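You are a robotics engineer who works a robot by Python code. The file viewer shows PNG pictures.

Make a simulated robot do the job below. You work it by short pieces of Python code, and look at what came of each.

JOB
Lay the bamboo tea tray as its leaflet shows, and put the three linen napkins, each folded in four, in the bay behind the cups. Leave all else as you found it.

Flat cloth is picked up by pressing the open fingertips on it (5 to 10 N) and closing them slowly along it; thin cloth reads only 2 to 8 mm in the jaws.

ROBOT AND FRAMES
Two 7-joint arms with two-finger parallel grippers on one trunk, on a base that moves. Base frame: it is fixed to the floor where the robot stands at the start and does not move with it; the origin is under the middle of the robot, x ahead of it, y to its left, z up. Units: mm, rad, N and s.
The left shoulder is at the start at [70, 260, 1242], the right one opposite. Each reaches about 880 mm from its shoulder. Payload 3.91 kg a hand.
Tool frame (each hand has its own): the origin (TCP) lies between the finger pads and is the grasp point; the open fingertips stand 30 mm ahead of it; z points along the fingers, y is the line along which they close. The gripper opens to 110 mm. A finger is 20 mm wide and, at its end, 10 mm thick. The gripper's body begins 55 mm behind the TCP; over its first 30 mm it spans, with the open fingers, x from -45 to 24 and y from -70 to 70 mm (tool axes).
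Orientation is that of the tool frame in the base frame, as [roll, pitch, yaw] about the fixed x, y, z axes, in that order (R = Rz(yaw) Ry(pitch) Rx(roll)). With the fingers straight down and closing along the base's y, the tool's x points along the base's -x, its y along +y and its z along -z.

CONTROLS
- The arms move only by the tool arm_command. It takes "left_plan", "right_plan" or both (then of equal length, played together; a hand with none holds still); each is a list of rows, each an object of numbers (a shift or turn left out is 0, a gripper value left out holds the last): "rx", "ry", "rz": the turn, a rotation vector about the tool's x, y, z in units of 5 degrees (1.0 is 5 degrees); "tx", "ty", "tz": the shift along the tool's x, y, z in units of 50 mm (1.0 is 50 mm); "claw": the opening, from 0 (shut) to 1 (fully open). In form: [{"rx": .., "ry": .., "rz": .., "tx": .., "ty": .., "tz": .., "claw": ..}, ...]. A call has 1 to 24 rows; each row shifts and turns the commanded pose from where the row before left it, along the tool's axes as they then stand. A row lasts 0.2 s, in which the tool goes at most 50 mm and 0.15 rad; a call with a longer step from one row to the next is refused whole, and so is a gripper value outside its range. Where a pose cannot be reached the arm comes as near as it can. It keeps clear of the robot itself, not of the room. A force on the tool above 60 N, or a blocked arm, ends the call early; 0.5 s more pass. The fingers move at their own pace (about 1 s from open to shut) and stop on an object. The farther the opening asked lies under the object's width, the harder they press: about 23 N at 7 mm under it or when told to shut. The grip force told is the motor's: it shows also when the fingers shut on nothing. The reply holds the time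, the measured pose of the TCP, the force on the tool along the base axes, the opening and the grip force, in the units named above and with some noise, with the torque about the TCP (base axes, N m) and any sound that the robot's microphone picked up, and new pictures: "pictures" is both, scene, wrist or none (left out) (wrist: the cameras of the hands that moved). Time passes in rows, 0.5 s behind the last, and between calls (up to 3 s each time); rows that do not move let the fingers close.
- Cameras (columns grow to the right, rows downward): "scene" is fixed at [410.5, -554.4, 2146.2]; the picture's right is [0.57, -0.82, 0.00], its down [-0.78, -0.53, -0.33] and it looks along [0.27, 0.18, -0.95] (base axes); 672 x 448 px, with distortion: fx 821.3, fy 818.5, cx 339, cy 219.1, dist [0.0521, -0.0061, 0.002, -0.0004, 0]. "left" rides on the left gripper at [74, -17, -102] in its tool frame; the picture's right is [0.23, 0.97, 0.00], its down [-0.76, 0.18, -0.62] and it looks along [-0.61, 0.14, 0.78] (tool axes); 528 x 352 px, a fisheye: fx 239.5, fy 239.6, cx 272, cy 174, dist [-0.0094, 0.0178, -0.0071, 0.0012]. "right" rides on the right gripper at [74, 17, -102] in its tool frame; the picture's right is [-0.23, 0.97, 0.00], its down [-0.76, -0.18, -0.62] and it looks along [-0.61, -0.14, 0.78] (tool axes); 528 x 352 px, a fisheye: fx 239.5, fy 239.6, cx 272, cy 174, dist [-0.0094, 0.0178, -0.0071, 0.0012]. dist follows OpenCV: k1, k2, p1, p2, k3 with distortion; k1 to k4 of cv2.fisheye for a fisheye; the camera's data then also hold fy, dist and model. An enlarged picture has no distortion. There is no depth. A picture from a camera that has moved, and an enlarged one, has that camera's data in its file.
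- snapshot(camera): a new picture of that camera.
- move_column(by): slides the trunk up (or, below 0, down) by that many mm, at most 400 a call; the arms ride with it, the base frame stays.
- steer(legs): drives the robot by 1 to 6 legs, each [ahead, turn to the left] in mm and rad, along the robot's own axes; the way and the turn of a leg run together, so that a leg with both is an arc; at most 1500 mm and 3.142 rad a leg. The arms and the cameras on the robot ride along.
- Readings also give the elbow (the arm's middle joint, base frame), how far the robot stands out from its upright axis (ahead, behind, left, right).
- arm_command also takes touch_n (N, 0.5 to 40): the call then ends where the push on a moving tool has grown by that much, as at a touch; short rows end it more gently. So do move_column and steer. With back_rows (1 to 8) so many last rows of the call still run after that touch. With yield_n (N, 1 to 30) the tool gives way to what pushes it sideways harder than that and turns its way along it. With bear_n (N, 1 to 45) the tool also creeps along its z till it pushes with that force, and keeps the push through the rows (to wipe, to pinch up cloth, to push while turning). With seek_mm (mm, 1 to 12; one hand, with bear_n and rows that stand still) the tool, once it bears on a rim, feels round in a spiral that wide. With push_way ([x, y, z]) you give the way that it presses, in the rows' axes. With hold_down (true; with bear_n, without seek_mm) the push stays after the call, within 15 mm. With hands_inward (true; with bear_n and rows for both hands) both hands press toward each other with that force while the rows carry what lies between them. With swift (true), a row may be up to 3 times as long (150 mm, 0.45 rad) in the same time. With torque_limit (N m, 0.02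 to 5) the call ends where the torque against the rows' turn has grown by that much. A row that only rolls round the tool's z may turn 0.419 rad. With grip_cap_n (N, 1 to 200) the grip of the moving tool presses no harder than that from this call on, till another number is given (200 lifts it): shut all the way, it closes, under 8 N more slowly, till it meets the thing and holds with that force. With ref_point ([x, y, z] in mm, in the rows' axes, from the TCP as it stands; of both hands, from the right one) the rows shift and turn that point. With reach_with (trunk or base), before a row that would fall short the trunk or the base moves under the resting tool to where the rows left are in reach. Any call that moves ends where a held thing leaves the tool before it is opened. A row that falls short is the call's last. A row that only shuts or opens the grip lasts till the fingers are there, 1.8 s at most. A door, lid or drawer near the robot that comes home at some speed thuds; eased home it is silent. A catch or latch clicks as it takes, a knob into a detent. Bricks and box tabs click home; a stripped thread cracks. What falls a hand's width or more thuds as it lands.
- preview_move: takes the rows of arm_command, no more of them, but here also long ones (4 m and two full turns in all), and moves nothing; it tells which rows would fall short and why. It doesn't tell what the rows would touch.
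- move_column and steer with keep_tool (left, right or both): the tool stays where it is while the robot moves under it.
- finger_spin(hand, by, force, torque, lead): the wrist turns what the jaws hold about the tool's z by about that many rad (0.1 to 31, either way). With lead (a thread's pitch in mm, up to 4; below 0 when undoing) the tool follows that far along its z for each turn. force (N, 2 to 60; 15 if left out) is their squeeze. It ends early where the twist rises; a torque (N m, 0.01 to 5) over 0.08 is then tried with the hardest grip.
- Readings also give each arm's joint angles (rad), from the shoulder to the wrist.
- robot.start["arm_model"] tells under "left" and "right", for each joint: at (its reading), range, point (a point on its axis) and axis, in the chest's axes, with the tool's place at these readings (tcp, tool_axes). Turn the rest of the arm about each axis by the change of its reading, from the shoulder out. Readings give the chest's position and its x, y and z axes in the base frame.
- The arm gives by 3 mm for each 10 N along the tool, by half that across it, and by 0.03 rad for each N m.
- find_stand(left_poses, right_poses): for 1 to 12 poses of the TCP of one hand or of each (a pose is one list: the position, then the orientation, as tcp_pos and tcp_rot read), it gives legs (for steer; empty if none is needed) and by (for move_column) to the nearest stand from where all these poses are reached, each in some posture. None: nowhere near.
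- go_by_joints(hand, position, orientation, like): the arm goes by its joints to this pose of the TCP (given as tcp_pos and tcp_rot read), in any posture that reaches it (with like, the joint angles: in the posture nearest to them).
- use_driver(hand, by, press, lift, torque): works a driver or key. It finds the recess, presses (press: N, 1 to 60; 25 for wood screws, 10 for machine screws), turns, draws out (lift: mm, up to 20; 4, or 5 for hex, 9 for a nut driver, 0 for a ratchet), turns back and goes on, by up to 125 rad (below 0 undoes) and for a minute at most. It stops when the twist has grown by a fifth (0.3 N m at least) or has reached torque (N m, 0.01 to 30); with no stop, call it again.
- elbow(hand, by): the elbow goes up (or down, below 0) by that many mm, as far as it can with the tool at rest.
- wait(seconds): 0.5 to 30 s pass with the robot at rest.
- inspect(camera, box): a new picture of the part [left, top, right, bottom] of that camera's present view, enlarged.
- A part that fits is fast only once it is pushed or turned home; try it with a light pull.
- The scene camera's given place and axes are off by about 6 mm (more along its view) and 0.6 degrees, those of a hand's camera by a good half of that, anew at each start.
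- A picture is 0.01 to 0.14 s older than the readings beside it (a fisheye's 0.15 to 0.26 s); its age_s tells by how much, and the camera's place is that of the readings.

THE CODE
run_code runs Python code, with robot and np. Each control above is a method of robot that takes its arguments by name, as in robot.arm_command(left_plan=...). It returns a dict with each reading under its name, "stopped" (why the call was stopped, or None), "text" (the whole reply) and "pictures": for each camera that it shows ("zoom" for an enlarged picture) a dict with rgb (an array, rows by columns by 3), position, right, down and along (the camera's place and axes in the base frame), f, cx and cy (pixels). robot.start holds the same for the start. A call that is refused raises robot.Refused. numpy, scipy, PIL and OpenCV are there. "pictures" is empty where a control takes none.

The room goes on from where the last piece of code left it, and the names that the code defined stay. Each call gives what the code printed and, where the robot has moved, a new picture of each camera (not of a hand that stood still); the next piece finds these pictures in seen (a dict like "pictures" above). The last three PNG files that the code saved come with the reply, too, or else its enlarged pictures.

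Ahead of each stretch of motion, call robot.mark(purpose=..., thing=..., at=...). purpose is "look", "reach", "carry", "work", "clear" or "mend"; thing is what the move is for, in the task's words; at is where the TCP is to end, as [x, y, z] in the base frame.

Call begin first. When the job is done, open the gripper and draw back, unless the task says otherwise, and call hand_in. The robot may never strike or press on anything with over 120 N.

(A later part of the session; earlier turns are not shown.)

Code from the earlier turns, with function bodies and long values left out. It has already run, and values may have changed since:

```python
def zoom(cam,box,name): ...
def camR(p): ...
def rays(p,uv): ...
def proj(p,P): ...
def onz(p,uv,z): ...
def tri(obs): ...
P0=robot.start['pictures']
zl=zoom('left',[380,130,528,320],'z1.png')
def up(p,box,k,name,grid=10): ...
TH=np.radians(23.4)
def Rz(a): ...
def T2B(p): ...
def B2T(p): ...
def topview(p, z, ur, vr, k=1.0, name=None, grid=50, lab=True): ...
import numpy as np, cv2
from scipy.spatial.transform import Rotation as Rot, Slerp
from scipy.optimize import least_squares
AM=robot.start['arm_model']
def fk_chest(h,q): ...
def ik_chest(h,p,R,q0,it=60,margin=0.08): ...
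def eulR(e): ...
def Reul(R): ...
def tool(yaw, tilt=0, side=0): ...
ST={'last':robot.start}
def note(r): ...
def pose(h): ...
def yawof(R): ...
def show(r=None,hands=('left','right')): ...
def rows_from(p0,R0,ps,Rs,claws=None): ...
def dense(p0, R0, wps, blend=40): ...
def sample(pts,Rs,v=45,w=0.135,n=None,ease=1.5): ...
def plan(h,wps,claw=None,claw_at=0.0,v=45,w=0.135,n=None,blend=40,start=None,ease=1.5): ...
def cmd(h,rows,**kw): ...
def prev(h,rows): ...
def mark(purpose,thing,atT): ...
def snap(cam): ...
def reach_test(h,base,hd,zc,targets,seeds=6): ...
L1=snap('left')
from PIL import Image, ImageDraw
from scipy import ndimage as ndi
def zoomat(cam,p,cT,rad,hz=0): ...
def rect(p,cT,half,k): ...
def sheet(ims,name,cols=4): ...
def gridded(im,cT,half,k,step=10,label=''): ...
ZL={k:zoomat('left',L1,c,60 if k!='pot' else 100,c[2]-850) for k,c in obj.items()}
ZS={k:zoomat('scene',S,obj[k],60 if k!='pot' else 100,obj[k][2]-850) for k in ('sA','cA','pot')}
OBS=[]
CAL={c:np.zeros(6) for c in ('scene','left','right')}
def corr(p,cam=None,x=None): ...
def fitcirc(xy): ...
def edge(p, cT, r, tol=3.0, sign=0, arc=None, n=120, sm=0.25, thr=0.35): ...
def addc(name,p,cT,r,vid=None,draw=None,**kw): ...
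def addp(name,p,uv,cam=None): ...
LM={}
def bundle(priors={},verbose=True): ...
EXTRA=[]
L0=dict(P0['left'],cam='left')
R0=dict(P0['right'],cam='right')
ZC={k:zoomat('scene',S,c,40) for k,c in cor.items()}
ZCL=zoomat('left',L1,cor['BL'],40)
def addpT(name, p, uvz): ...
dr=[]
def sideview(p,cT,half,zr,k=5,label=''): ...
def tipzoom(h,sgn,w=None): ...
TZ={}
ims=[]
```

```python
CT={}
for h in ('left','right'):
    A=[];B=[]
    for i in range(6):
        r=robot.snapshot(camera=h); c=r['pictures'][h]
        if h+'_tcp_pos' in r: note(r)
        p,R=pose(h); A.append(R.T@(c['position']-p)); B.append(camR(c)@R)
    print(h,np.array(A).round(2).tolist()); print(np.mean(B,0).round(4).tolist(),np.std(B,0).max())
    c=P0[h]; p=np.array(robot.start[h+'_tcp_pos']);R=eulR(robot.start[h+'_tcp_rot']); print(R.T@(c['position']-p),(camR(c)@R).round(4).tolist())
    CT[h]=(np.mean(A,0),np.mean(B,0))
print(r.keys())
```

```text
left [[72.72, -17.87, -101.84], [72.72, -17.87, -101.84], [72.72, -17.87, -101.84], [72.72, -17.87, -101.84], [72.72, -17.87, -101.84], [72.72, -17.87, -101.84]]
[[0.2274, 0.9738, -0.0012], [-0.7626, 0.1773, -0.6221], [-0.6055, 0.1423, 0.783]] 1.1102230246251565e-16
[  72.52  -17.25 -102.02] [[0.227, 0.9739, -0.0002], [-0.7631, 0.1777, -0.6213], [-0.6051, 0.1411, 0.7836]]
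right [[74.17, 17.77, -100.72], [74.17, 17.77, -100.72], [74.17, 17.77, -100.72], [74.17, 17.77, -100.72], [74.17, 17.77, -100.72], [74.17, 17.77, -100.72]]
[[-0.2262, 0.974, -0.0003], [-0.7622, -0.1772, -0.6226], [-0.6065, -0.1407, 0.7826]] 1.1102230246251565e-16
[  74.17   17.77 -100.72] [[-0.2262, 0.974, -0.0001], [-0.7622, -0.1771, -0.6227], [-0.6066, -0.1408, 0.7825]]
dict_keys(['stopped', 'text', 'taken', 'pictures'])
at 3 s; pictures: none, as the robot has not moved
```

```python
CT['left']=(np.array([72.62,-17.56,-101.93]),(CT['left'][1]+camR(P0['left'])@eulR(robot.start['left_tcp_rot']))/2)
FING=[]
def addf(h,z,uv,x,sg,w): FING.append((h,(rays(z,uv)@camR(z).T)[0],x,sg,w))
for h,sg,uv,x in (('left',-1,(341,207),10),('left',-1,(340,343),-10),('left',1,(258,197),10),('left',1,(192,317),-10),('right',-1,(304,180),10),('right',-1,(367,293),-10),('right',1,(197,197),10),('right',1,(198,332),-10)):
    addf(h,TZ[h,sg],uv,x,sg,110)
def fing_res(cal,verbose=False):
    E=[];G=[]
    for h,d,x,sg,w in FING:
        t,Rc=CT[h]; xc=cal[h]; R2=Rot.from_rotvec(xc[:3]/1000).as_matrix()@Rc; C=t+Rc.T@xc[3:]; D=d@R2
        X=C+D*(30-C[2])/D[2]; E+=[(X[0]-x)/0.6,(X[1]-sg*w/2)/0.4]; G+=[0,sg/0.4]
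    E=np.r_[E,0.8/0.7];G=np.r_[G,1/0.7]; dl=G@E/(G@G)
    if verbose: print('delta',dl,(E-G*dl))
    return E-G*dl
EXTRA[:]=[fing_res]
bundle(); fing_res(CAL,True)
def chain(h,base,hd,zc,targets,q0):
    Rb=Rz(TH+np.radians(hd)); pb=T2B([base[0],base[1],zc]); q=np.array(q0); pp,Rp,_,_=fk_chest(h,q); out=[]
    for p,R in targets:
        p=Rb.T@(T2B(p)-pb); R=Rb.T@R; sl=Slerp([0,1],Rot.from_matrix([Rp,R])); worst=0
        for s in np.linspace(0,1,12)[1:]:
            q,ep,er=ik_chest(h,pp+(p-pp)*s,sl(s).as_matrix(),q); worst=max(worst,ep+300*er)
        pp,Rp=p,R; out.append((round(worst),q.round(2).tolist()))
    return out
def virt(h,base,hd,dz,targets,cur=None):
    # preview as if the robot stood at base (table frame) with heading hd (deg from u), trunk dz higher
    r=ST['last']; cp=np.array(r['chest position']); Rc=np.array(r['chest axes']).T
    Rb=Rz(TH+np.radians(hd)); pb=T2B([base[0],base[1],cp[2]+dz])
    ps=[cp+Rc@Rb.T@(T2B(p)-pb) for p,R in targets]; Rs=[Rc@Rb.T@R for p,R in targets]
    p0,R0=pose(h); return robot.preview_move(**{h+'_plan':rows_from(p0,R0,ps,Rs)})['text']
for base,hd in (((80,-255),-40),((100,-280),-35),((110,-250),-45)):
    print(base,hd)
    print(virt('left',base,hd,0,[((650,100,990),tool(20)),((438,-648,980),tool(-30)),((438,-648,890),tool(-30)),((438,-648,980),tool(-30)),((775,150,980),tool(50)),((775,150,890),tool(50))]))
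    print(virt('left',base,hd,0,[((650,100,990),tool(40)),((786,257,980),tool(60)),((786,257,890),tool(60)),((471,-376,1050),tool(-20)),((553,-168,1020),tool(10)),((553,-168,905),tool(10))]))
```

```text
scene [-4.23  0.64  4.74  2.14  0.5  -4.42] sd [2.32 2.55 2.15 3.43 3.07 3.82]
left [-4.31  2.37  6.82 -1.   -1.81  1.88] sd [1.87 1.7  1.59 0.33 0.43 1.39]
right [ 0.2   1.79 -4.32 -0.42 -0.1  -2.55] sd [3.56 3.11 2.69 0.58 0.64 1.45]
hP     [ 472.6 -376.4  863.1] r 36.25 sd [1.6 1.3 2.5] rms [0.3, 0.6]
h1     [ 439.5 -468.6  863.1] r 27.31 sd [1.7 1.5 2.5] rms [0.3]
h2     [ 439.5 -558.8  863.1] r 27.31 sd [1.8 1.7 2.5] rms [0.3]
h3     [ 439.5 -648.8  863.1] r 27.31 sd [2.  1.9 2.5] rms [0.4, 0.1]
sA     [684.9   4.7 866.1] r 37.87 sd [1.6 0.8 1.8] rms [0.3, 0.4]
sB     [776.4 149.3 866.1] r 37.87 sd [1.9 1.  1.8] rms [0.3]
sC     [682.2 309.2 866.1] r 37.87 sd [1.7 1.3 1.8] rms [0.3]
cA     [ 780.3 -133.6  897.8] r 29.05 sd [1.8 1.  1.6] rms [0.2, 0.2]
cB     [515.  160.9 897.8] r 29.05 sd [1.2 0.7 1.6] rms [0.1, 0.8]
cC     [626.1 151.3 897.8] r 29.05 sd [1.4 0.8 1.6] rms [0.1]
str    [560.5  14.2 892.7] r 37.41 sd [19.  12.  49.9] rms [0.1]
lid    [781.1 253.6 869.9] r 33.96 sd [52.7 27.2 49.7] rms [0.2]
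pot    [ 555.  -168.3  930.1] r 34.97 sd [1.3 0.8 1.5] rms [0.2, 0.2]
FL     [ 386.9 -308.5  877.4] r 0 sd [1.6 1.5 1.9] rms [0.2, 0.4]
BL     [ 706.9 -308.6  877.4] r 0 sd [2.  1.4 1.9] rms [0.3, 0.1, 0.6]
BR     [ 706.5 -709.2  877.4] r 0 sd [2.6 2.4 1.9] rms [0.0]
FR     [ 387.5 -709.1  877.4] r 0 sd [2.1 2.3 1.9] rms [0.2, 0.5]
view offsets [[-0.3, 0.1, -0.1, 0.2, -0.0, 0.0], [0.0, 0.0, 0.2, -0.1, -0.1, -0.1], [0.1, 0.0, -0.2, 0.0, 0.1, 0.0]]
delta 1.3218716609997683 [ 0.19 -0.02  0.88 -0.16 -0.52 -0.01 -0.2   0.38 -0.86 -0.21  0.33  0.29  0.07 -0.18  0.14  0.13 -0.75]
(80, -255) -40
left hand would fall short: row 1, 2, 5, 6 (row 1: joint 3, 5 at its end (1 is at the shoulder); short by 216.0 mm and 0.297 rad; another posture of the arm reaches the last pose; with reach_with the robot looks for a place from which the rows are in reach)
left hand would fall short: row 1, 2, 3, 4, 5, 6 (row 1: joint 3, 5 at its end (1 is at the shoulder); short by 215.0 mm and 0.471 rad; another posture of the arm reaches the last pose; with reach_with the robot looks for a place from which the rows are in reach)
(100, -280) -35
left hand would fall short: row 1, 2, 5, 6 (row 1: joint 3, 5, 7 at its end (1 is at the shoulder); short by 194.0 mm and 0.244 rad; another posture of the arm reaches the last pose; with reach_with the robot looks for a place from which the rows are in reach)
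left hand would fall short: row 1, 2, 3, 4, 5, 6 (row 1: joint 3, 5 at its end (1 is at the shoulder); short by 190.0 mm and 0.401 rad; another posture of the arm reaches the last pose; with reach_with the robot looks for a place from which the rows are in reach)
(110, -250) -45
left hand would fall short: row 1, 2, 5, 6 (row 1: joint 3, 4 at its end (1 is at the shoulder); short by 296.0 mm and 0.436 rad; another posture of the arm reaches the last pose; with reach_with the robot looks for a place from which the rows are in reach)
left hand would fall short: row 1, 2, 3, 4, 5, 6 (row 1: joint 3, 4 at its end (1 is at the shoulder); short by 288.0 mm and 0.628 rad; the last pose is in reach with the trunk moved by 50.0 mm; with reach_with the robot looks for a place from which the rows are in reach)
at 3 s; pictures: scene
```

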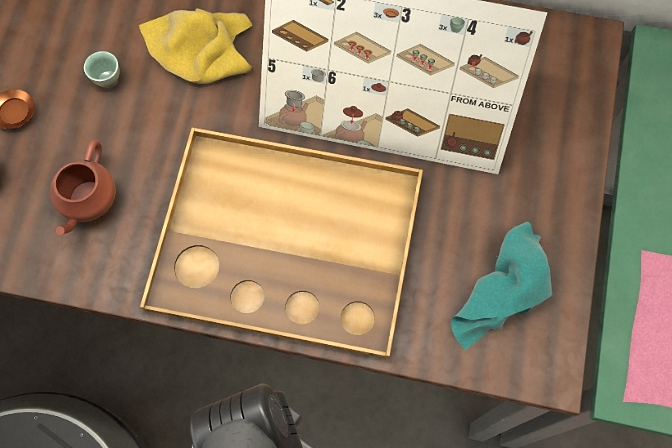

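```python
import time
def cloud(h,N=400000,seed=0):
    # sample joints 1..4, solve 5,6 for fingers straight down
    m=AM[h]; rg=np.array(m['range']); rng=np.random.default_rng(seed)
    q=rng.uniform(rg[:,0]+0.05,rg[:,1]-0.05,(N,7)); q[:,6]=m['at'][6]
    ax=np.array(m['axis']); ax/=np.linalg.norm(ax,axis=1,keepdims=True); pt=np.array(m['point']); at=np.array(m['at'])
    R=Rot.identity(N); t=np.zeros((N,3))
    def step(i,R,t):
        Ri=Rot.from_rotvec(np.outer(q[:,i]-at[i],ax[i])); ti=pt[i]-Ri.apply(pt[i]); return R*Ri,R.apply(ti)+t
    for i in range(4): R,t=step(i,R,t)
    elb=R.apply(pt[3])+t
    d=R.inv().apply([0,0,-1.]); z0=np.array(m['tool_axes'][2]); a5,a6=ax[4],ax[5]; w=np.cross(a6,z0)
    s=np.clip(d@a5/(w@a5),-1,1); out=[]
    for b in (np.arcsin(s),np.pi-np.arcsin(s)):
        b=(b+np.pi)%(2*np.pi)-np.pi
        zz=np.outer(np.cos(b),z0)+np.outer(np.sin(b),w); zp=zz-np.outer(zz@a5,a5); dp=d-np.outer(d@a5,a5)
        a=np.arctan2(np.cross(zp,dp)@a5,(zp*dp).sum(1))
        q[:,4]=at[4]+a; q[:,5]=at[5]+b
        ok=(np.abs(q[:,4])<1.42)&(np.abs(q[:,5])<1.95)
        R2,t2=step(4,R,t); R2,t2=step(5,R2,t2)
        P=R2.apply(m['tcp'])+t2; yv=R2.apply(m['tool_axes'][1])
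        out.append(np.c_[P,q.copy(),elb,np.arctan2(yv[:,1],yv[:,0])-np.pi/2][ok])
    return np.concatenate(out)
CLl=np.concatenate([cloud('left',400000,s) for s in range(4)]); print(CLl.shape)
def mapimg(C,z,col,rngc,label):
    m=np.abs(C[:,2]-z)<20; c=C[m]; im=np.full((420,520,3),255,np.uint8)
    cm=cv2.applyColorMap(np.clip((c[:,col]-rngc[0])/(rngc[1]-rngc[0])*255,0,255).astype(np.uint8).reshape(-1,1),cv2.COLORMAP_JET)[:,0,::-1]
    X=((1000-c[:,1])/3).astype(int);Y=((800-c[:,0])/3).astype(int); ok=(X>0)&(X<519)&(Y>0)&(Y<419)
    for dx in (0,1):
        for dy in (0,1): im[Y[ok]+dy,X[ok]+dx]=cm[ok]
    for g_ in range(-400,1001,200):
        cv2.line(im,(int((1000-g_)/3),0),(int((1000-g_)/3),420),(150,150,150)); cv2.putText(im,str(g_),(int((1000-g_)/3),415),0,.35,(0,0,0))
        cv2.line(im,(0,int((800-g_)/3)),(520,int((800-g_)/3)),(150,150,150)); cv2.putText(im,str(g_),(0,int((800-g_)/3)),0,.35,(0,0,0))
    cv2.putText(im,label,(5,14),0,.5,(0,0,0)); return im
ims=[]
fam={'A q3<-1.2,q1>1.2':(CLl[:,5]<-1.2)&(CLl[:,3]>1.2),'B -1.4<q3<1.4,q2<1.5':(np.abs(CLl[:,5])<1.4)&(CLl[:,4]<1.5),'C q2>1.5':CLl[:,4]>1.5}
for z in (-250,-350,-500):
    for n,m in fam.items(): ims.append(mapimg(CLl[m],z,12,(-380,250),'%s z=%d'%(n,z)))
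sheet(ims,'z1.png',3)
```

```text
(700970, 14)
at 3 s; pictures: z1.png
```

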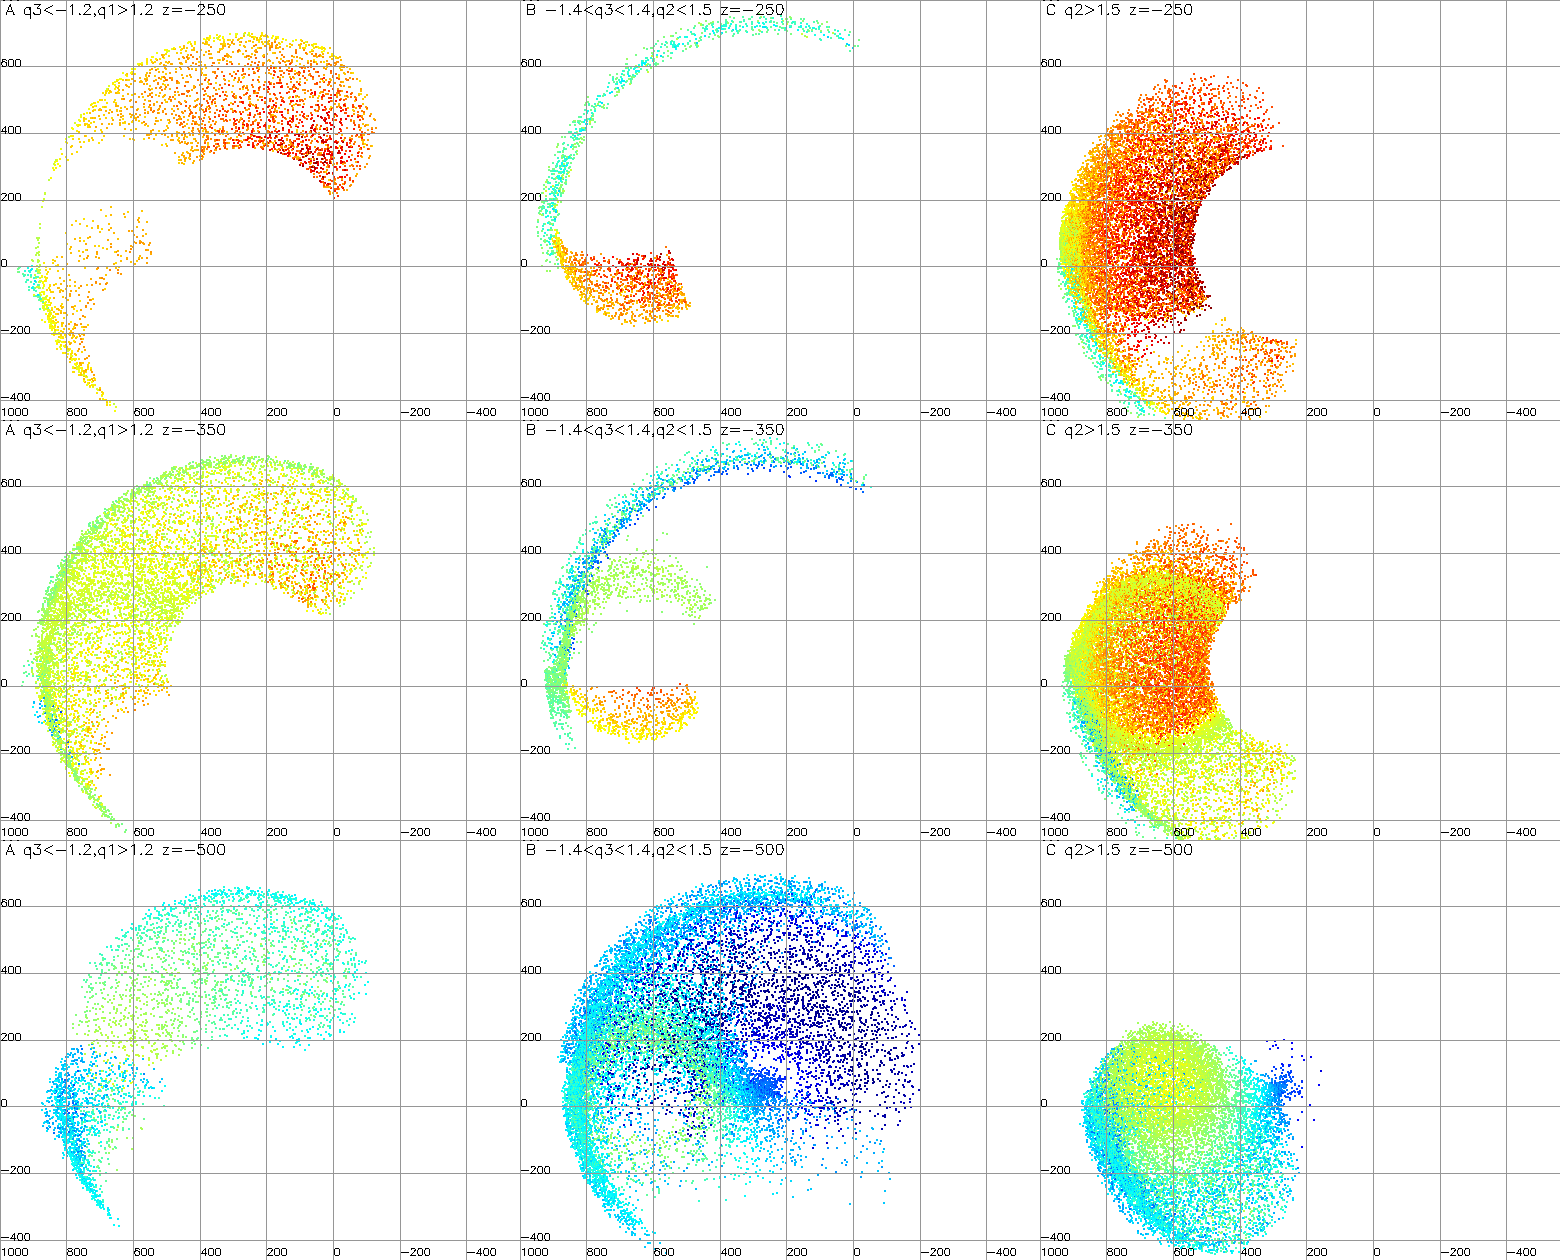

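```python
from scipy.spatial import cKDTree
A_=CLl[(CLl[:,5]<-0.8)&(CLl[:,3]>0.6)&(CLl[:,4]<1.45)&(CLl[:,5]>-2.45)&(CLl[:,4]>-0.3)]
gx=np.arange(-200,800,20);gy=np.arange(-400,1000,20);gz=np.arange(-700,-100,20)
Hh=np.histogramdd(A_[:,:3],[gx,gy,gz])[0]>0
Hh=ndi.binary_closing(np.pad(Hh,3),iterations=2)[3:-3,3:-3,3:-3]
DT=ndi.distance_transform_edt(Hh)*20-ndi.distance_transform_edt(~Hh)*20
def marg(P): return ndi.map_coordinates(DT,((P-[-190,-390,-690])/20).T,order=1,mode='nearest')
keys=[]
for k in ('sA','sB','cA','cB','cC','str','lid','pot','h1','h2','h3','hP'):
    c=LM[k]['c']; lo={'pot':905,'hP':910,'str':905}.get(k,890); hi={'pot':990,'hP':1020,'str':1000}.get(k,960)
    keys+=[(c[0],c[1],lo),(c[0],c[1],hi)]
keys=np.array(keys); best=[]
for hd in range(-60,1,5):
  for bu in range(20,200,20):
    for bv in range(-400,-150,20):
      for zc in (1280,1310,1340,1370,1400,1430):
        m=marg((keys-[bu,bv,zc])@Rz(np.radians(hd))); best.append((m.min(),np.sort(m)[:5].mean(),hd,bu,bv,zc))
best.sort(key=lambda b:-(b[0]+b[1]))
for b in best[:15]: print(np.round(b,0))
print([np.round(b,0) for b in best if b[3]<=120][:8])
```

```text
[ -62.  -46.  -20.  120. -380. 1430.]
[ -59.  -49.  -20.  120. -360. 1430.]
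[ -61.  -50.  -25.   80. -320. 1430.]
[ -64.  -47.  -25.   80. -340. 1430.]
[ -60.  -51.  -15.  140. -400. 1430.]
[ -66.  -47.  -30.   40. -300. 1430.]
[ -64.  -49.  -20.  100. -360. 1430.]
[ -61.  -52.  -30.   40. -280. 1430.]
[ -70.  -45.  -25.   80. -360. 1430.]
[ -70.  -47.  -30.   40. -320. 1430.]
[ -73.  -45.  -20.  120. -400. 1430.]
[ -67.  -52.  -25.   60. -320. 1430.]
[ -71.  -49.  -25.  100. -320. 1430.]
[ -75.  -44.  -20.  140. -400. 1430.]
[ -65.  -55.  -20.   80. -340. 1430.]
[array([ -62.,  -46.,  -20.,  120., -380., 1430.]), array([ -59.,  -49.,  -20.,  120., -360., 1430.]), array([ -61.,  -50.,  -25.,   80., -320., 1430.]), array([ -64.,  -47.,  -25.,   80., -340., 1430.]), array([ -66.,  -47.,  -30.,   40., -300., 1430.]), array([ -64.,  -49.,  -20.,  100., -360., 1430.]), array([ -61.,  -52.,  -30.,   40., -280., 1430.]), array([ -70.,  -45.,  -25.,   80., -360., 1430.])]
at 3 s; pictures: none, as the robot has not moved
```

```python
def cloud2(h,N,seed,lo,hi):
    m=AM[h]; rng=np.random.default_rng(seed)
    q=np.zeros((N,7)); q[:,:4]=rng.uniform(lo,hi,(N,4)); q[:,6]=m['at'][6]
    ax=np.array(m['axis']); ax/=np.linalg.norm(ax,axis=1,keepdims=True); pt=np.array(m['point']); at=np.array(m['at'])
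    R=np.tile(np.eye(3),(N,1,1)); t=np.zeros((N,3))
    def step(i,R,t):
        Ri=Rot.from_rotvec(np.outer(q[:,i]-at[i],ax[i])).as_matrix(); ti=pt[i]-Ri@pt[i]; return R@Ri,np.einsum('nij,nj->ni',R,ti)+t
    for i in range(4): R,t=step(i,R,t)
    elb=R@pt[3]+t
    d=-R[:,2,:]; z0=np.array(m['tool_axes'][2]); a5,a6=ax[4],ax[5]; w=np.cross(a6,z0)
    s=np.clip(d@a5/(w@a5),-1,1); out=[]
    for b in (np.arcsin(s),np.pi-np.arcsin(s)):
        b=(b+np.pi)%(2*np.pi)-np.pi
        zz=np.outer(np.cos(b),z0)+np.outer(np.sin(b),w); zp=zz-np.outer(zz@a5,a5); dp=d-np.outer(d@a5,a5)
        a=np.arctan2(np.cross(zp,dp)@a5,(zp*dp).sum(1))
        q[:,4]=at[4]+a; q[:,5]=at[5]+b
        ok=(np.abs(q[:,4])<1.42)&(np.abs(q[:,5])<1.95)
        R2,t2=step(4,R,t); R2,t2=step(5,R2,t2)
        P=R2@np.array(m['tcp'])+t2
        out.append(np.c_[P,q.copy(),elb][ok].astype(np.float32))
    return np.concatenate(out)
t0=time.time(); Hc=0
for s in range(12):
    C=cloud2('left',500000,s,[0.0,-0.35,-2.5,0.15],[2.9,1.45,-0.5,2.46]); C=C[C[:,12]>-300]
    Hc=Hc+np.histogramdd(C[:,:3],[gx,gy,gz])[0]
print(time.time()-t0)
Hh=ndi.binary_closing(np.pad(Hc>0,3),iterations=1)[3:-3,3:-3,3:-3]
DT=ndi.distance_transform_edt(Hh)*20-ndi.distance_transform_edt(~Hh)*20
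sheet([cv2.resize((np.clip(DT[::-1,::-1,int((z+700)/20)],-1,120)*2+ (DT[::-1,::-1,int((z+700)/20)]>0)*10+2).astype(np.uint8),None,fx=6,fy=6,interpolation=0)[...,None].repeat(3,2) for z in (-280,-340,-400,-460,-520,-580)],'z1.png',3)
def search(names,top=6):
    keys=[]
    for k in names:
        c=LM[k]['c']; lo={'pot':905,'hP':910,'str':905}.get(k,890); hi={'pot':990,'hP':1020,'str':1000}.get(k,960)
        keys+=[(c[0],c[1],lo),(c[0],c[1],hi)]
    keys=np.array(keys); best=[]
    for hd in range(-60,1,5):
      for bu in range(20,200,20):
        for bv in range(-440,-100,20):
          for zc in (1280,1310,1340,1370,1400,1430):
            m=marg((keys-[bu,bv,zc])@Rz(np.radians(hd))); best.append((m.min(),np.sort(m)[:5].mean(),hd,bu,bv,zc))
    best.sort(key=lambda b:-(b[0]+b[1]))
    for b in best[:top]: print(np.round(b,0), [names[i//2] for i in np.argsort(marg((keys-[b[3],b[4],b[5]])@Rz(np.radians(b[2]))))[:4]])
search(['sA','sB','cA','cB','cC','str','lid','pot','h1','h2','h3','hP']); print()
search(['sA','sB','cA','cB','cC','str','pot','h1','h2','h3','hP']); print()
search(['str','lid','pot','hP'])
```

```text
13.426716804504395
[ -51.  -35.  -20.  120. -340. 1430.] ['h3', 'cB', 'h3', 'lid']
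[ -45.  -41.  -20.   80. -340. 1400.] ['cB', 'lid', 'h3', 'h3']
[ -54.  -33.  -15.  160. -420. 1430.] ['cB', 'lid', 'h3', 'lid']
[ -47.  -40.  -20.  100. -340. 1430.] ['h3', 'lid', 'h3', 'cB']
[ -48.  -40.  -25.   60. -300. 1430.] ['lid', 'h3', 'h3', 'cB']
[ -55.  -33.  -20.  120. -360. 1430.] ['cB', 'lid', 'h3', 'h3']

[ -30.   -9.  -15.  120. -420. 1430.] ['cB', 'sB', 'h3', 'sB']
[ -35.   -7.  -15.  120. -440. 1430.] ['sB', 'cB', 'sB', 'h3']
[ -31.  -15.  -15.  120. -400. 1430.] ['cB', 'h3', 'h3', 'sB']
[ -36.  -10.  -15.  100. -420. 1400.] ['cB', 'sB', 'sB', 'h3']
[ -31.  -17.  -20.   80. -360. 1430.] ['cB', 'h3', 'h3', 'sB']
[ -39.   -8.  -15.  100. -440. 1400.] ['sB', 'cB', 'sB', 'str']

[  72.   95.  -35.   60. -120. 1370.] ['str', 'lid', 'lid', 'str']
[  69.   94.  -35.   40. -120. 1340.] ['lid', 'str', 'lid', 'str']
[  67.   95.  -35.   80. -120. 1400.] ['str', 'lid', 'lid', 'str']
[  68.   94.  -35.  100. -120. 1430.] ['lid', 'str', 'lid', 'hP']
[  64.   98.  -35.   80. -120. 1430.] ['lid', 'lid', 'str', 'hP']
[  75.   87.  -30.  120. -120. 1430.] ['str', 'hP', 'lid', 'hP']
at 3 s; pictures: z1.png
```

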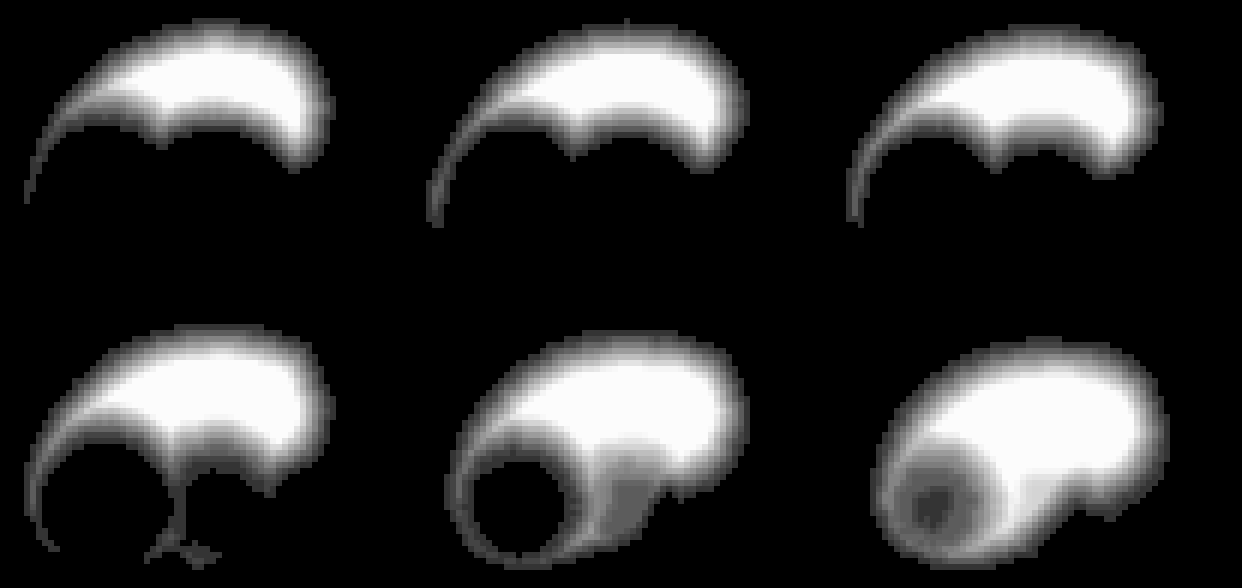

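```python
search(['sA','sB','cA','h1','h2','h3']); print()
search(['cB','cC','str','lid','pot','h1','h2','hP']); print()
search(['sA','cC','sB','cA','h1','h2','h3']); print()
search(['cB','str','lid','pot','h1','hP']); print()
search(['sA','cA','h2','h3']); print()
search(['sB','cB','cC','h1','h2']); print()
```

```text
[  40.   47.  -30.   80. -340. 1370.] ['h3', 'h3', 'sA', 'sB']
[  39.   48.  -30.  120. -360. 1430.] ['sB', 'h3', 'sA', 'h3']
[  41.   45.  -35.   60. -300. 1400.] ['h3', 'h3', 'sA', 'sB']
[  36.   49.  -35.   60. -320. 1400.] ['sA', 'sB', 'sB', 'h3']
[  34.   50.  -30.   80. -360. 1370.] ['sA', 'sB', 'h3', 'sB']
[  39.   45.  -35.   40. -300. 1370.] ['sB', 'h3', 'h3', 'sA']

[ -30.    3.  -35.   40. -160. 1430.] ['cB', 'h2', 'h2', 'lid']
[ -21.  -10.  -30.   40. -200. 1430.] ['h2', 'h2', 'lid', 'cB']
[ -27.   -4.  -30.   60. -200. 1430.] ['cB', 'h2', 'h2', 'lid']
[ -24.   -7.  -20.  120. -280. 1430.] ['cB', 'h2', 'h2', 'lid']
[ -30.   -1.  -30.   40. -220. 1430.] ['cB', 'lid', 'h2', 'h2']
[ -25.   -7.  -35.   20. -160. 1430.] ['h2', 'cB', 'h2', 'lid']

[  10.   26.  -20.  120. -420. 1400.] ['sB', 'cC', 'sB', 'h3']
[  12.   24.  -20.  100. -400. 1370.] ['cC', 'sB', 'h3', 'h3']
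[  11.   24.  -20.  140. -400. 1430.] ['h3', 'cC', 'h3', 'sB']
[   6.   21.  -20.  100. -380. 1370.] ['h3', 'h3', 'cC', 'sB']
[   9.   18.  -20.   80. -380. 1340.] ['sB', 'cC', 'h3', 'h3']
[   7.   19.  -15.  140. -440. 1370.] ['h3', 'h3', 'sB', 'cC']

[  23.   39.  -30.   80. -140. 1430.] ['h1', 'h1', 'cB', 'lid']
[  25.   36.  -20.  120. -220. 1430.] ['h1', 'h1', 'cB', 'lid']
[  23.   38.  -30.   60. -160. 1430.] ['lid', 'cB', 'h1', 'h1']
[  19.   41.  -35.   60. -120. 1430.] ['cB', 'h1', 'h1', 'lid']
[  20.   39.  -35.   40. -120. 1430.] ['cB', 'lid', 'h1', 'h1']
[  24.   35.  -30.   60. -140. 1430.] ['h1', 'h1', 'lid', 'cB']

[  71.   80.  -25.  100. -420. 1430.] ['h3', 'sA', 'cA', 'h3']
[  66.   85.  -25.  100. -440. 1430.] ['sA', 'cA', 'h3', 'sA']
[  68.   78.  -25.   80. -420. 1400.] ['sA', 'cA', 'h3', 'h3']
[  61.   82.  -25.   80. -440. 1400.] ['sA', 'cA', 'cA', 'h3']
[  62.   81.  -25.   60. -440. 1370.] ['cA', 'sA', 'cA', 'sA']
[  66.   75.  -20.   80. -440. 1280.] ['h3', 'sA', 'h3', 'cA']

[   3.   13.   -5.  140. -420. 1340.] ['sB', 'cB', 'h2', 'h2']
[  -1.   12.  -10.  120. -380. 1400.] ['h2', 'sB', 'cB', 'sB']
[  -9.   19.  -15.  100. -340. 1430.] ['sB', 'cB', 'h2', 'h2']
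[  -8.   16.  -10.  140. -380. 1430.] ['h2', 'sB', 'cB', 'h2']
[  -6.   12.  -15.  100. -320. 1430.] ['h2', 'h2', 'sB', 'cB']
[ -15.   22.  -10.  160. -400. 1430.] ['cB', 'sB', 'h2', 'h2']
at 3 s; pictures: none, as the robot has not moved
```

```python
def keysof(names):
    keys=[]
    for k in names:
        c=LM[k]['c']; lo={'pot':905,'hP':910,'str':905}.get(k,890); hi={'pot':990,'hP':1020,'str':1000}.get(k,960)
        keys+=[(c[0],c[1],lo),(c[0],c[1],hi)]
    return np.array(keys)
def multi(groups,top=8):
    K=[keysof(g_) for g_ in groups]; best=[]; hds=np.arange(-60,11,5)
    for bu in range(40,200,20):
        for bv in range(-440,-160,20):
            for zc in (1280,1310,1340,1370,1400,1425):
                ms=[[marg((k-[bu,bv,zc])@Rz(np.radians(hd))).min() for hd in hds] for k in K]
                best.append((min(max(m) for m in ms),bu,bv,zc,[(int(hds[np.argmax(m)]),round(max(m))) for m in ms]))
    best.sort(key=lambda b:-b[0])
    for b in best[:top]: print(b)
multi([['sA','sB','cA','h1','h2','h3'],['cC','h2'],['cB','h1','pot','str','hP','lid']]); print()
multi([['sA','sB','cA','h1','h2','h3'],['cC','h2','cB','h1','pot','str','hP']]); print()
multi([['sA','sB','cA','h1','h2','h3'],['cC','h2','cB','h1','pot','str','hP','lid']]); print()
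```

```text
(np.float64(-1.5281100267398458), 140, -300, 1425, [(-35, 13), (-20, -2), (-15, -1)])
(np.float64(-3.132414699911328), 80, -220, 1425, [(-40, -3), (-30, 8), (-20, 1)])
(np.float64(-5.782197868053759), 120, -280, 1425, [(-35, 1), (-25, 15), (-15, -6)])
(np.float64(-6.099865025132749), 100, -240, 1425, [(-40, 10), (-30, -6), (-20, 19)])
(np.float64(-6.630478196520238), 120, -260, 1425, [(-40, -5), (-25, 2), (-15, -7)])
(np.float64(-7.40897673637771), 100, -260, 1425, [(-40, 16), (-25, -7), (-20, 3)])
(np.float64(-8.521519217001945), 40, -180, 1425, [(-50, -6), (-35, 18), (-30, -9)])
(np.float64(-9.466623489267437), 140, -300, 1400, [(-35, -9), (-20, -2), (-10, -1)])

(np.float64(26.43525177132978), 80, -340, 1425, [(-35, 26), (-15, 27)])
(np.float64(24.031690119726555), 60, -340, 1400, [(-35, 27), (-15, 24)])
(np.float64(23.32749561281624), 80, -380, 1370, [(-30, 27), (-10, 23)])
(np.float64(23.27323120137873), 140, -440, 1370, [(-20, 28), (-5, 23)])
(np.float64(22.654337296839575), 160, -440, 1425, [(-25, 23), (-5, 26)])
(np.float64(22.219459876682233), 120, -400, 1425, [(-30, 22), (-10, 27)])
(np.float64(22.05378176112592), 80, -380, 1400, [(-30, 22), (-10, 29)])
(np.float64(21.727473558255717), 40, -360, 1280, [(-30, 23), (-10, 22)])

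(np.float64(-20.835046568188652), 40, -200, 1425, [(-45, -6), (-30, -21)])
(np.float64(-23.347854488622694), 100, -280, 1425, [(-35, 12), (-20, -23)])
(np.float64(-25.815651490875055), 80, -240, 1425, [(-40, 21), (-25, -26)])
(np.float64(-26.309198798135615), 120, -320, 1400, [(-30, 4), (-15, -26)])
(np.float64(-26.911933258266945), 80, -280, 1400, [(-35, 10), (-20, -27)])
(np.float64(-26.96783580875768), 120, -280, 1425, [(-35, 1), (-20, -27)])
(np.float64(-28.06178125032), 120, -320, 1425, [(-35, 15), (-15, -28)])
(np.float64(-28.226115137462212), 100, -320, 1370, [(-30, 10), (-15, -28)])
at 3 s; pictures: none, as the robot has not moved
```

```python
c=LM['sC']['c']; tgt=(c[0],c[1],945)
rows=plan('left',[((c[0]-10,c[1]-15,1010),None),(tgt,tool(35))],claw=92,blend=70)
t=prev('left',rows); print(len(rows),t)
for base,hd,zc in (((80,-340),-32,1390),):
    print(virt('left',base,hd,zc-1242,[((650,-100,1100),tool(0)),((438,-648,1000),tool(-30)),((438,-648,890),tool(-30)),((438,-648,960),tool(-30)),((600,-250,1010),tool(10)),((775,150,960),tool(50)),((775,150,885),tool(50)),((775,150,960),tool(50)),((600,-250,1010),tool(10)),((438,-558,960),tool(-30)),((438,-558,890),tool(-30))]))
if 'every row' in t:
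    mark('reach','saucer (first)',(c[0],c[1],888))
    r=cmd('left',rows); show(r,['left'])
```

```text
9 left hand would fall short: row 4, 5, 6, 7 (row 4: joint 3, 7 at its end (1 is at the shoulder); short by 19.0 mm and 0.035 rad; another posture of the arm reaches the last pose; with reach_with the robot looks for a place from which the rows are in reach)
left hand would fall short: row 1, 2, 6, 7, 8, 9 (row 1: joint 3, 7 at its end (1 is at the shoulder); short by 141.0 mm and 0.122 rad; another posture of the arm reaches the last pose; with reach_with the robot looks for a place from which the rows are in reach)
at 3 s; pictures: scene
```

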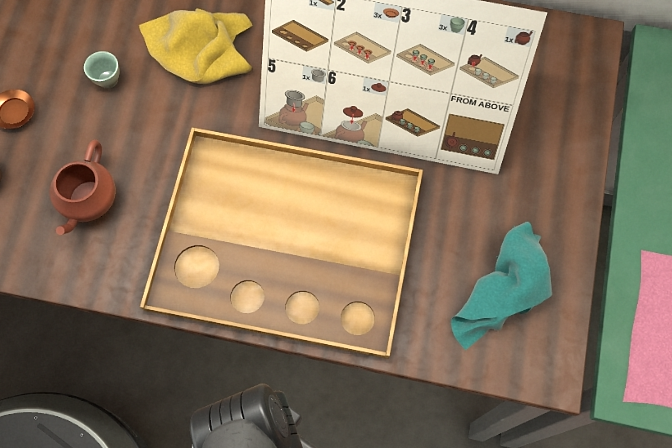

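```python
for yaw in (50,65,80):
    rows=plan('left',[((c[0]-25,c[1]-35,990),None),(tgt,tool(yaw)),((c[0],c[1],888),None)],claw=92,blend=50)
    print(yaw,len(rows),prev('left',rows))
base,hd,zc=(80,-340),-32,1390
for yaw in (60,75,90):
    print(yaw,virt('left',base,hd,zc-1242,[((700,-120,1150),tool(30)),((600,-350,1050),tool(0)),((438,-648,1000),tool(-30)),((438,-648,890),tool(-30)),((438,-648,960),tool(-30)),((620,-300,1000),tool(10)),((720,-50,1000),tool(45)),((775,150,950),tool(yaw)),((775,150,885),tool(yaw)),((775,150,950),tool(yaw)),((720,-50,1000),tool(45)),((620,-300,1000),tool(10)),((438,-558,960),tool(-30)),((438,-558,890),tool(-30))]))
```

```text
50 10 every row is in reach
65 11 every row is in reach
80 13 every row is in reach
60 left hand would fall short: row 8, 9, 10, 11 (row 8: joint 3, 7 at its end (1 is at the shoulder); short by 194.0 mm and 0.227 rad; another posture of the arm reaches the last pose; with reach_with the robot looks for a place from which the rows are in reach)
75 every row is in reach
90 every row is in reach
at 3 s; pictures: scene
```

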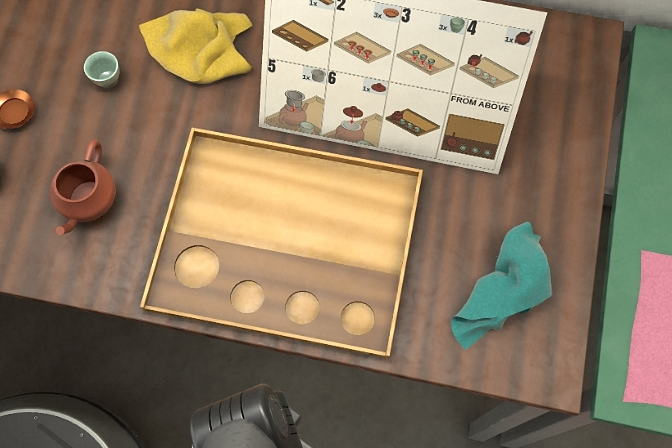

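```python
rows=plan('left',[((c[0]-25,c[1]-35,990),None),(tgt,tool(60))],claw=92,blend=50)
t=prev('left',rows); print(len(rows),t)
if 'every row' in t:
    mark('reach','saucer (first)',(c[0],c[1],888))
    r=cmd('left',rows); show(r,['left'])
def look(h,names,tol=2.5,name='z1.png',**kw):
    cam=snap(h); cam['cam']=h; dr=[]; out={}
    for k in names:
        l=LM[k]; z=zoomat(h,corr(cam),l['c'],l['r']+14); out[k]=z
        try: addc(k,z,l['c'],l['r'],draw=dr,tol=tol,**kw)
        except Exception as e: print(k,'failed',e)
    sheet(dr,name); return out
L2=snap('left'); L2['cam']='left'
Z2=look('left',['sC','lid'])
```

```text
9 every row is in reach
t 4.9 stopped: None
left T [681.3 310.1 945.1] yaw 60.1 z [-0.0, 0.003, -1.0] F [ 0.2 -0.1 -0.1] M [ 0.01  0.03 -0.01] w 92.0 g 0.0 q [ 1.88  1.04 -2.25  1.43 -1.19  0.21 -2.88] elb [ 484.  416. 1290.]
  | left joints allow a turn about the tool's z of: [0.175, -5.934]
sC     left  c=[682.86 310.53] r=37.82 z=866.1 inl=0.99
lid    left  c=[785.32 258.59] r=33.33 z=869.9 inl=1.00
at 5 s; pictures: scene, left, z1.png
```

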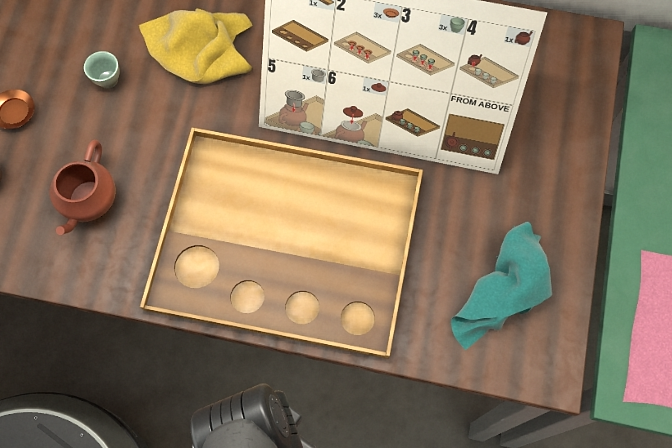

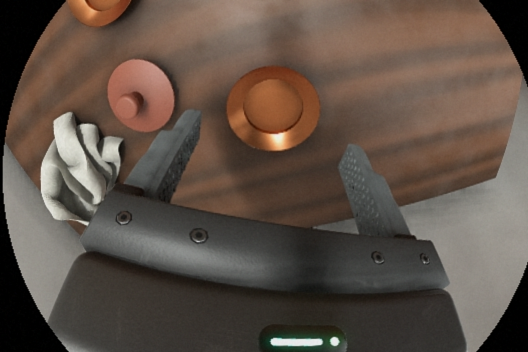

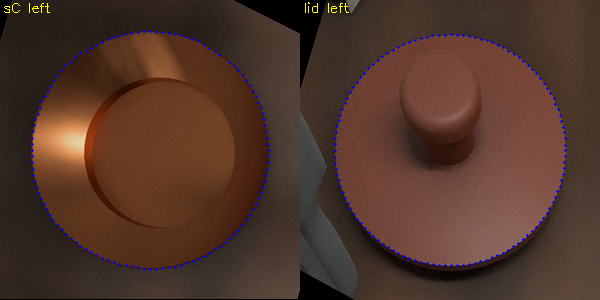

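```python
bundle()
ims=[]
for sg in (-1,1):
    TZ['left',sg,92],im=tipzoom('left',sg); ims.append((255*(im/255.)**0.7).astype(np.uint8))
sheet(ims,'z1.png',2)
sheet([gridded(rect(corr(Z2['sC']),LM['sC']['c'],45,7),LM['sC']['c'],45,7,5),gridded(rect(corr(Z2['lid']),LM['lid']['c'],45,7),LM['lid']['c'],45,7,5)],'z2.png')
print(B2T(corr(L2)['position']),B2T(corr(L1)['position']))
```

```text
scene [-4.99  0.37  5.14  2.19  0.92 -5.49] sd [2.25 2.43 1.95 3.42 3.04 3.57]
left [-3.71  1.37  6.96 -1.13 -1.93  1.94] sd [1.61 1.5  1.45 0.31 0.38 1.05]
right [ 0.32  2.08 -4.42 -0.38 -0.13 -2.46] sd [3.55 3.04 2.69 0.57 0.62 1.18]
hP     [ 473.3 -376.4  862.6] r 36.3 sd [1.5 1.2 2.3] rms [0.3, 0.5]
h1     [ 440.1 -468.8  862.6] r 27.35 sd [1.6 1.3 2.3] rms [0.3]
h2     [ 440.1 -559.   862.6] r 27.35 sd [1.7 1.4 2.3] rms [0.3]
h3     [ 440.2 -649.2  862.6] r 27.35 sd [1.9 1.6 2.3] rms [0.4, 0.1]
sA     [685.7   5.2 865.6] r 37.94 sd [0.9 0.6 1.1] rms [0.3, 0.4]
sB     [777.4 150.1 865.6] r 37.94 sd [0.9 0.8 1.1] rms [0.3]
sC     [682.8 310.4 865.6] r 37.94 sd [0.6 0.8 1.1] rms [0.3, 0.4]
cA     [ 781.2 -133.2  897.5] r 29.11 sd [1.2 0.8 1.1] rms [0.3, 0.2]
cB     [515.4 161.4 897.5] r 29.11 sd [0.6 0.5 1.1] rms [0.1, 0.8]
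cC     [626.6 152.  897.5] r 29.11 sd [0.7 0.6 1.1] rms [0.1]
str    [560.4  15.  894. ] r 37.26 sd [19.  11.9 49.9] rms [0.1]
lid    [791.8 259.7 860.4] r 35.07 sd [0.9 0.8 1.3] rms [0.2, 0.2]
pot    [ 555.6 -168.1  929.8] r 35.01 sd [1.  0.7 1. ] rms [0.2, 0.2]
FL     [ 387.4 -308.4  876.9] r 0 sd [1.5 1.4 1.5] rms [0.2, 0.4]
BL     [ 707.8 -308.4  876.9] r 0 sd [1.6 1.2 1.5] rms [0.3, 0.1, 0.5]
BR     [ 707.7 -709.6  876.9] r 0 sd [2.4 2.  1.5] rms [0.0]
FR     [ 388.1 -709.6  876.9] r 0 sd [2.1 2.  1.5] rms [0.2, 0.5]
view offsets [[-0.4, 0.2, 0.0, 0.2, -0.1, 0.1], [0.3, -0.1, 0.2, 0.1, 0.2, -0.1], [-0.1, -0.2, -0.1, -0.0, -0.2, -0.1], [0.1, 0.1, -0.2, 0.0, 0.1, 0.0]]
left -1 -10 0 [340.63 346.59]
left -1 -10 10 [260.88 330.64]
left -1 10 0 [349.01 202.86]
left -1 10 10 [262.21 183.97]
left 1 -10 0 [190.5  313.46]
left 1 -10 10 [260.33 327.43]
left 1 10 0 [255.65 186.47]
left 1 10 10 [330.48 202.75]
[ 661.66  236.18 1044.08] [ 451.06   83.23 1181.23]
at 5 s; pictures: z1.png, z2.png
```

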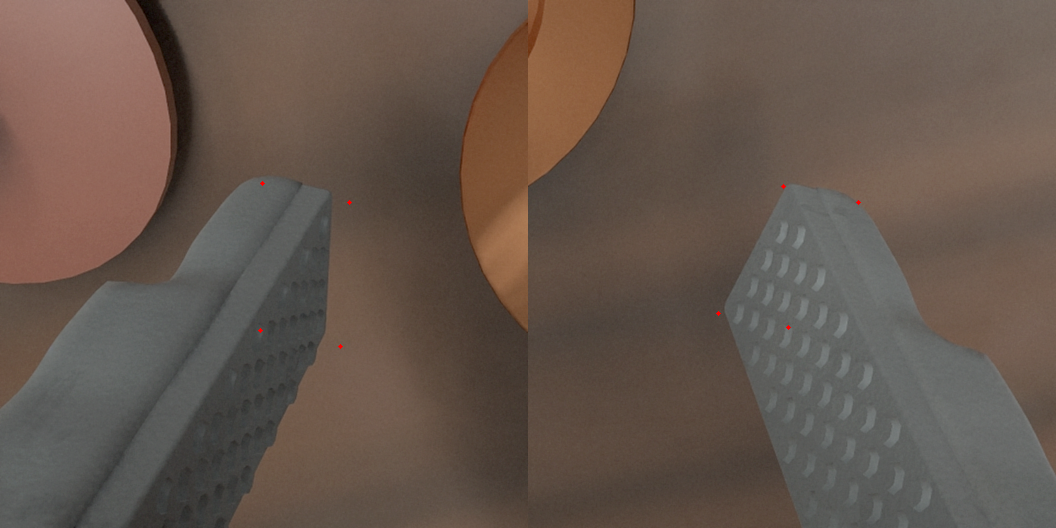

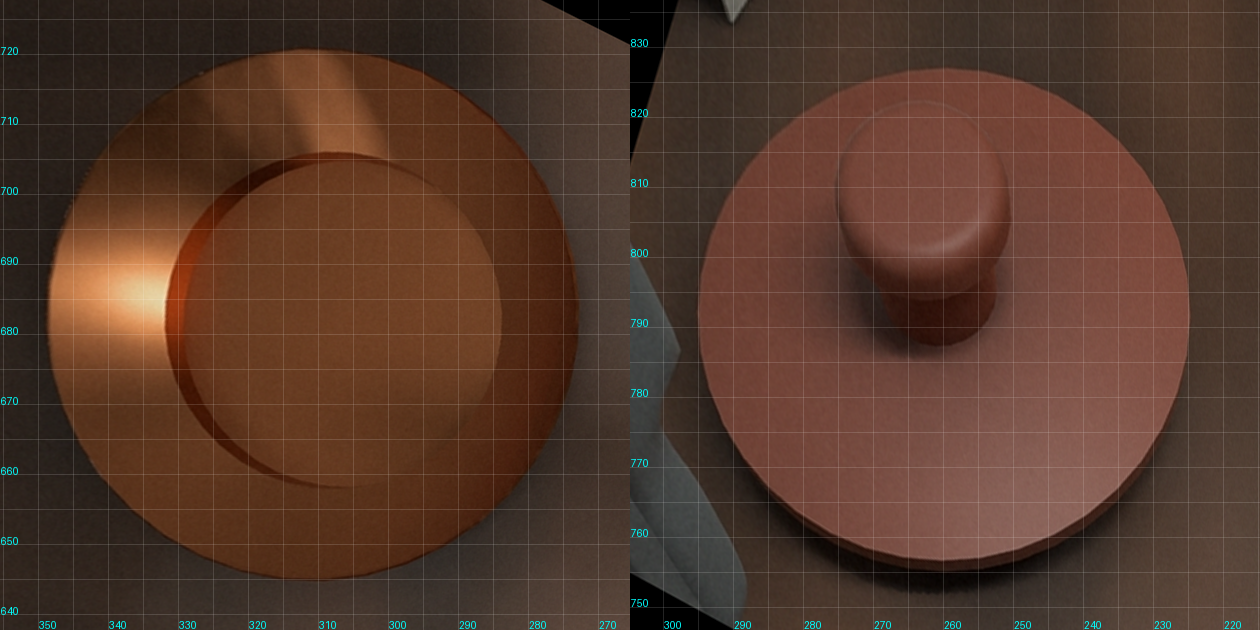

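```python
for sg,uv,x in ((-1,(332,192),10),(-1,(327,333),-10),(1,(261,184),10),(1,(196,310),-10)): addf('left',TZ['left',sg,92],uv,x,sg,92)
def grip_row(w): return dict(claw=float(w/110))
c=LM['sC']['c']
rows=plan('left',[((c[0],c[1],888.3),tool(60))],v=25)+[grip_row(68)]
r=cmd('left',rows); show(r,['left'])
def inhand(h,r_,ztool,tol=3,name='z1.png',xy=(0,0),**kw):
    # centre of a held round thing in the tool frame (as the camera sees it); also fits its depth from the known radius
    cam=snap(h); cam['cam']=h; cc=corr(cam); t,Rc=CT[h]
    Rt=camR(cam).T@Rc; pt=cam['position']-Rt@t
    cT=B2T(pt+Rt@np.array([xy[0],xy[1],ztool])); z=zoomat(h,cc,cT,r_+12); zc=corr(z)
    px,c2,r2,fr=edge(zc,cT,r_,tol=tol,**kw)
    D=rays(zc,px)@Rt; C=Rt.T@(zc['position']-pt)
    def f(x):
        X=C+D*((x[2]-C[2])/D[:,2])[:,None]; return np.linalg.norm(X[:,:2]-x[:2],axis=1)-r_
    s=least_squares(f,[0,0,ztool]); 
    half=r2+10;k=250/half; im=rect(zc,(c2[0],c2[1],cT[2]),half,k).copy()
    for x in B2T(onz(zc,px,cT[2])): cv2.circle(im,(int(round((c2[1]+half-x[1])*k)),int(round((c2[0]+half-x[0])*k))),1,(0,0,255),-1)
    sheet([im,z['rgb']],name)
    print('in hand',s.x.round(2),'rms %.2f inl %.2f'%(np.sqrt(np.mean(s.fun**2)),fr),'tool by cam',B2T(pt).round(1)); return s.x
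off=inhand('left',LM['sC']['r'],22.7)
```

```text
t 7.3 stopped: None
left T [683.  309.8 888.6] yaw 60.0 z [-0.001, -0.005, -1.0] F [ 0.2 -0.1  0.4] M [ 0.    0.01 -0.01] w 74.4 g 22.4 q [ 1.74  1.02 -2.24  1.37 -1.06  0.19 -2.88] elb [ 492.  407. 1260.]
  | left joints allow a turn about the tool's z of: [0.175, -6.109]
in hand [-0.6  -0.33 22.4 ] rms 0.19 inl 0.91 tool by cam [683.2 308.6 888.8]
at 7 s; pictures: scene, left, z1.png
```

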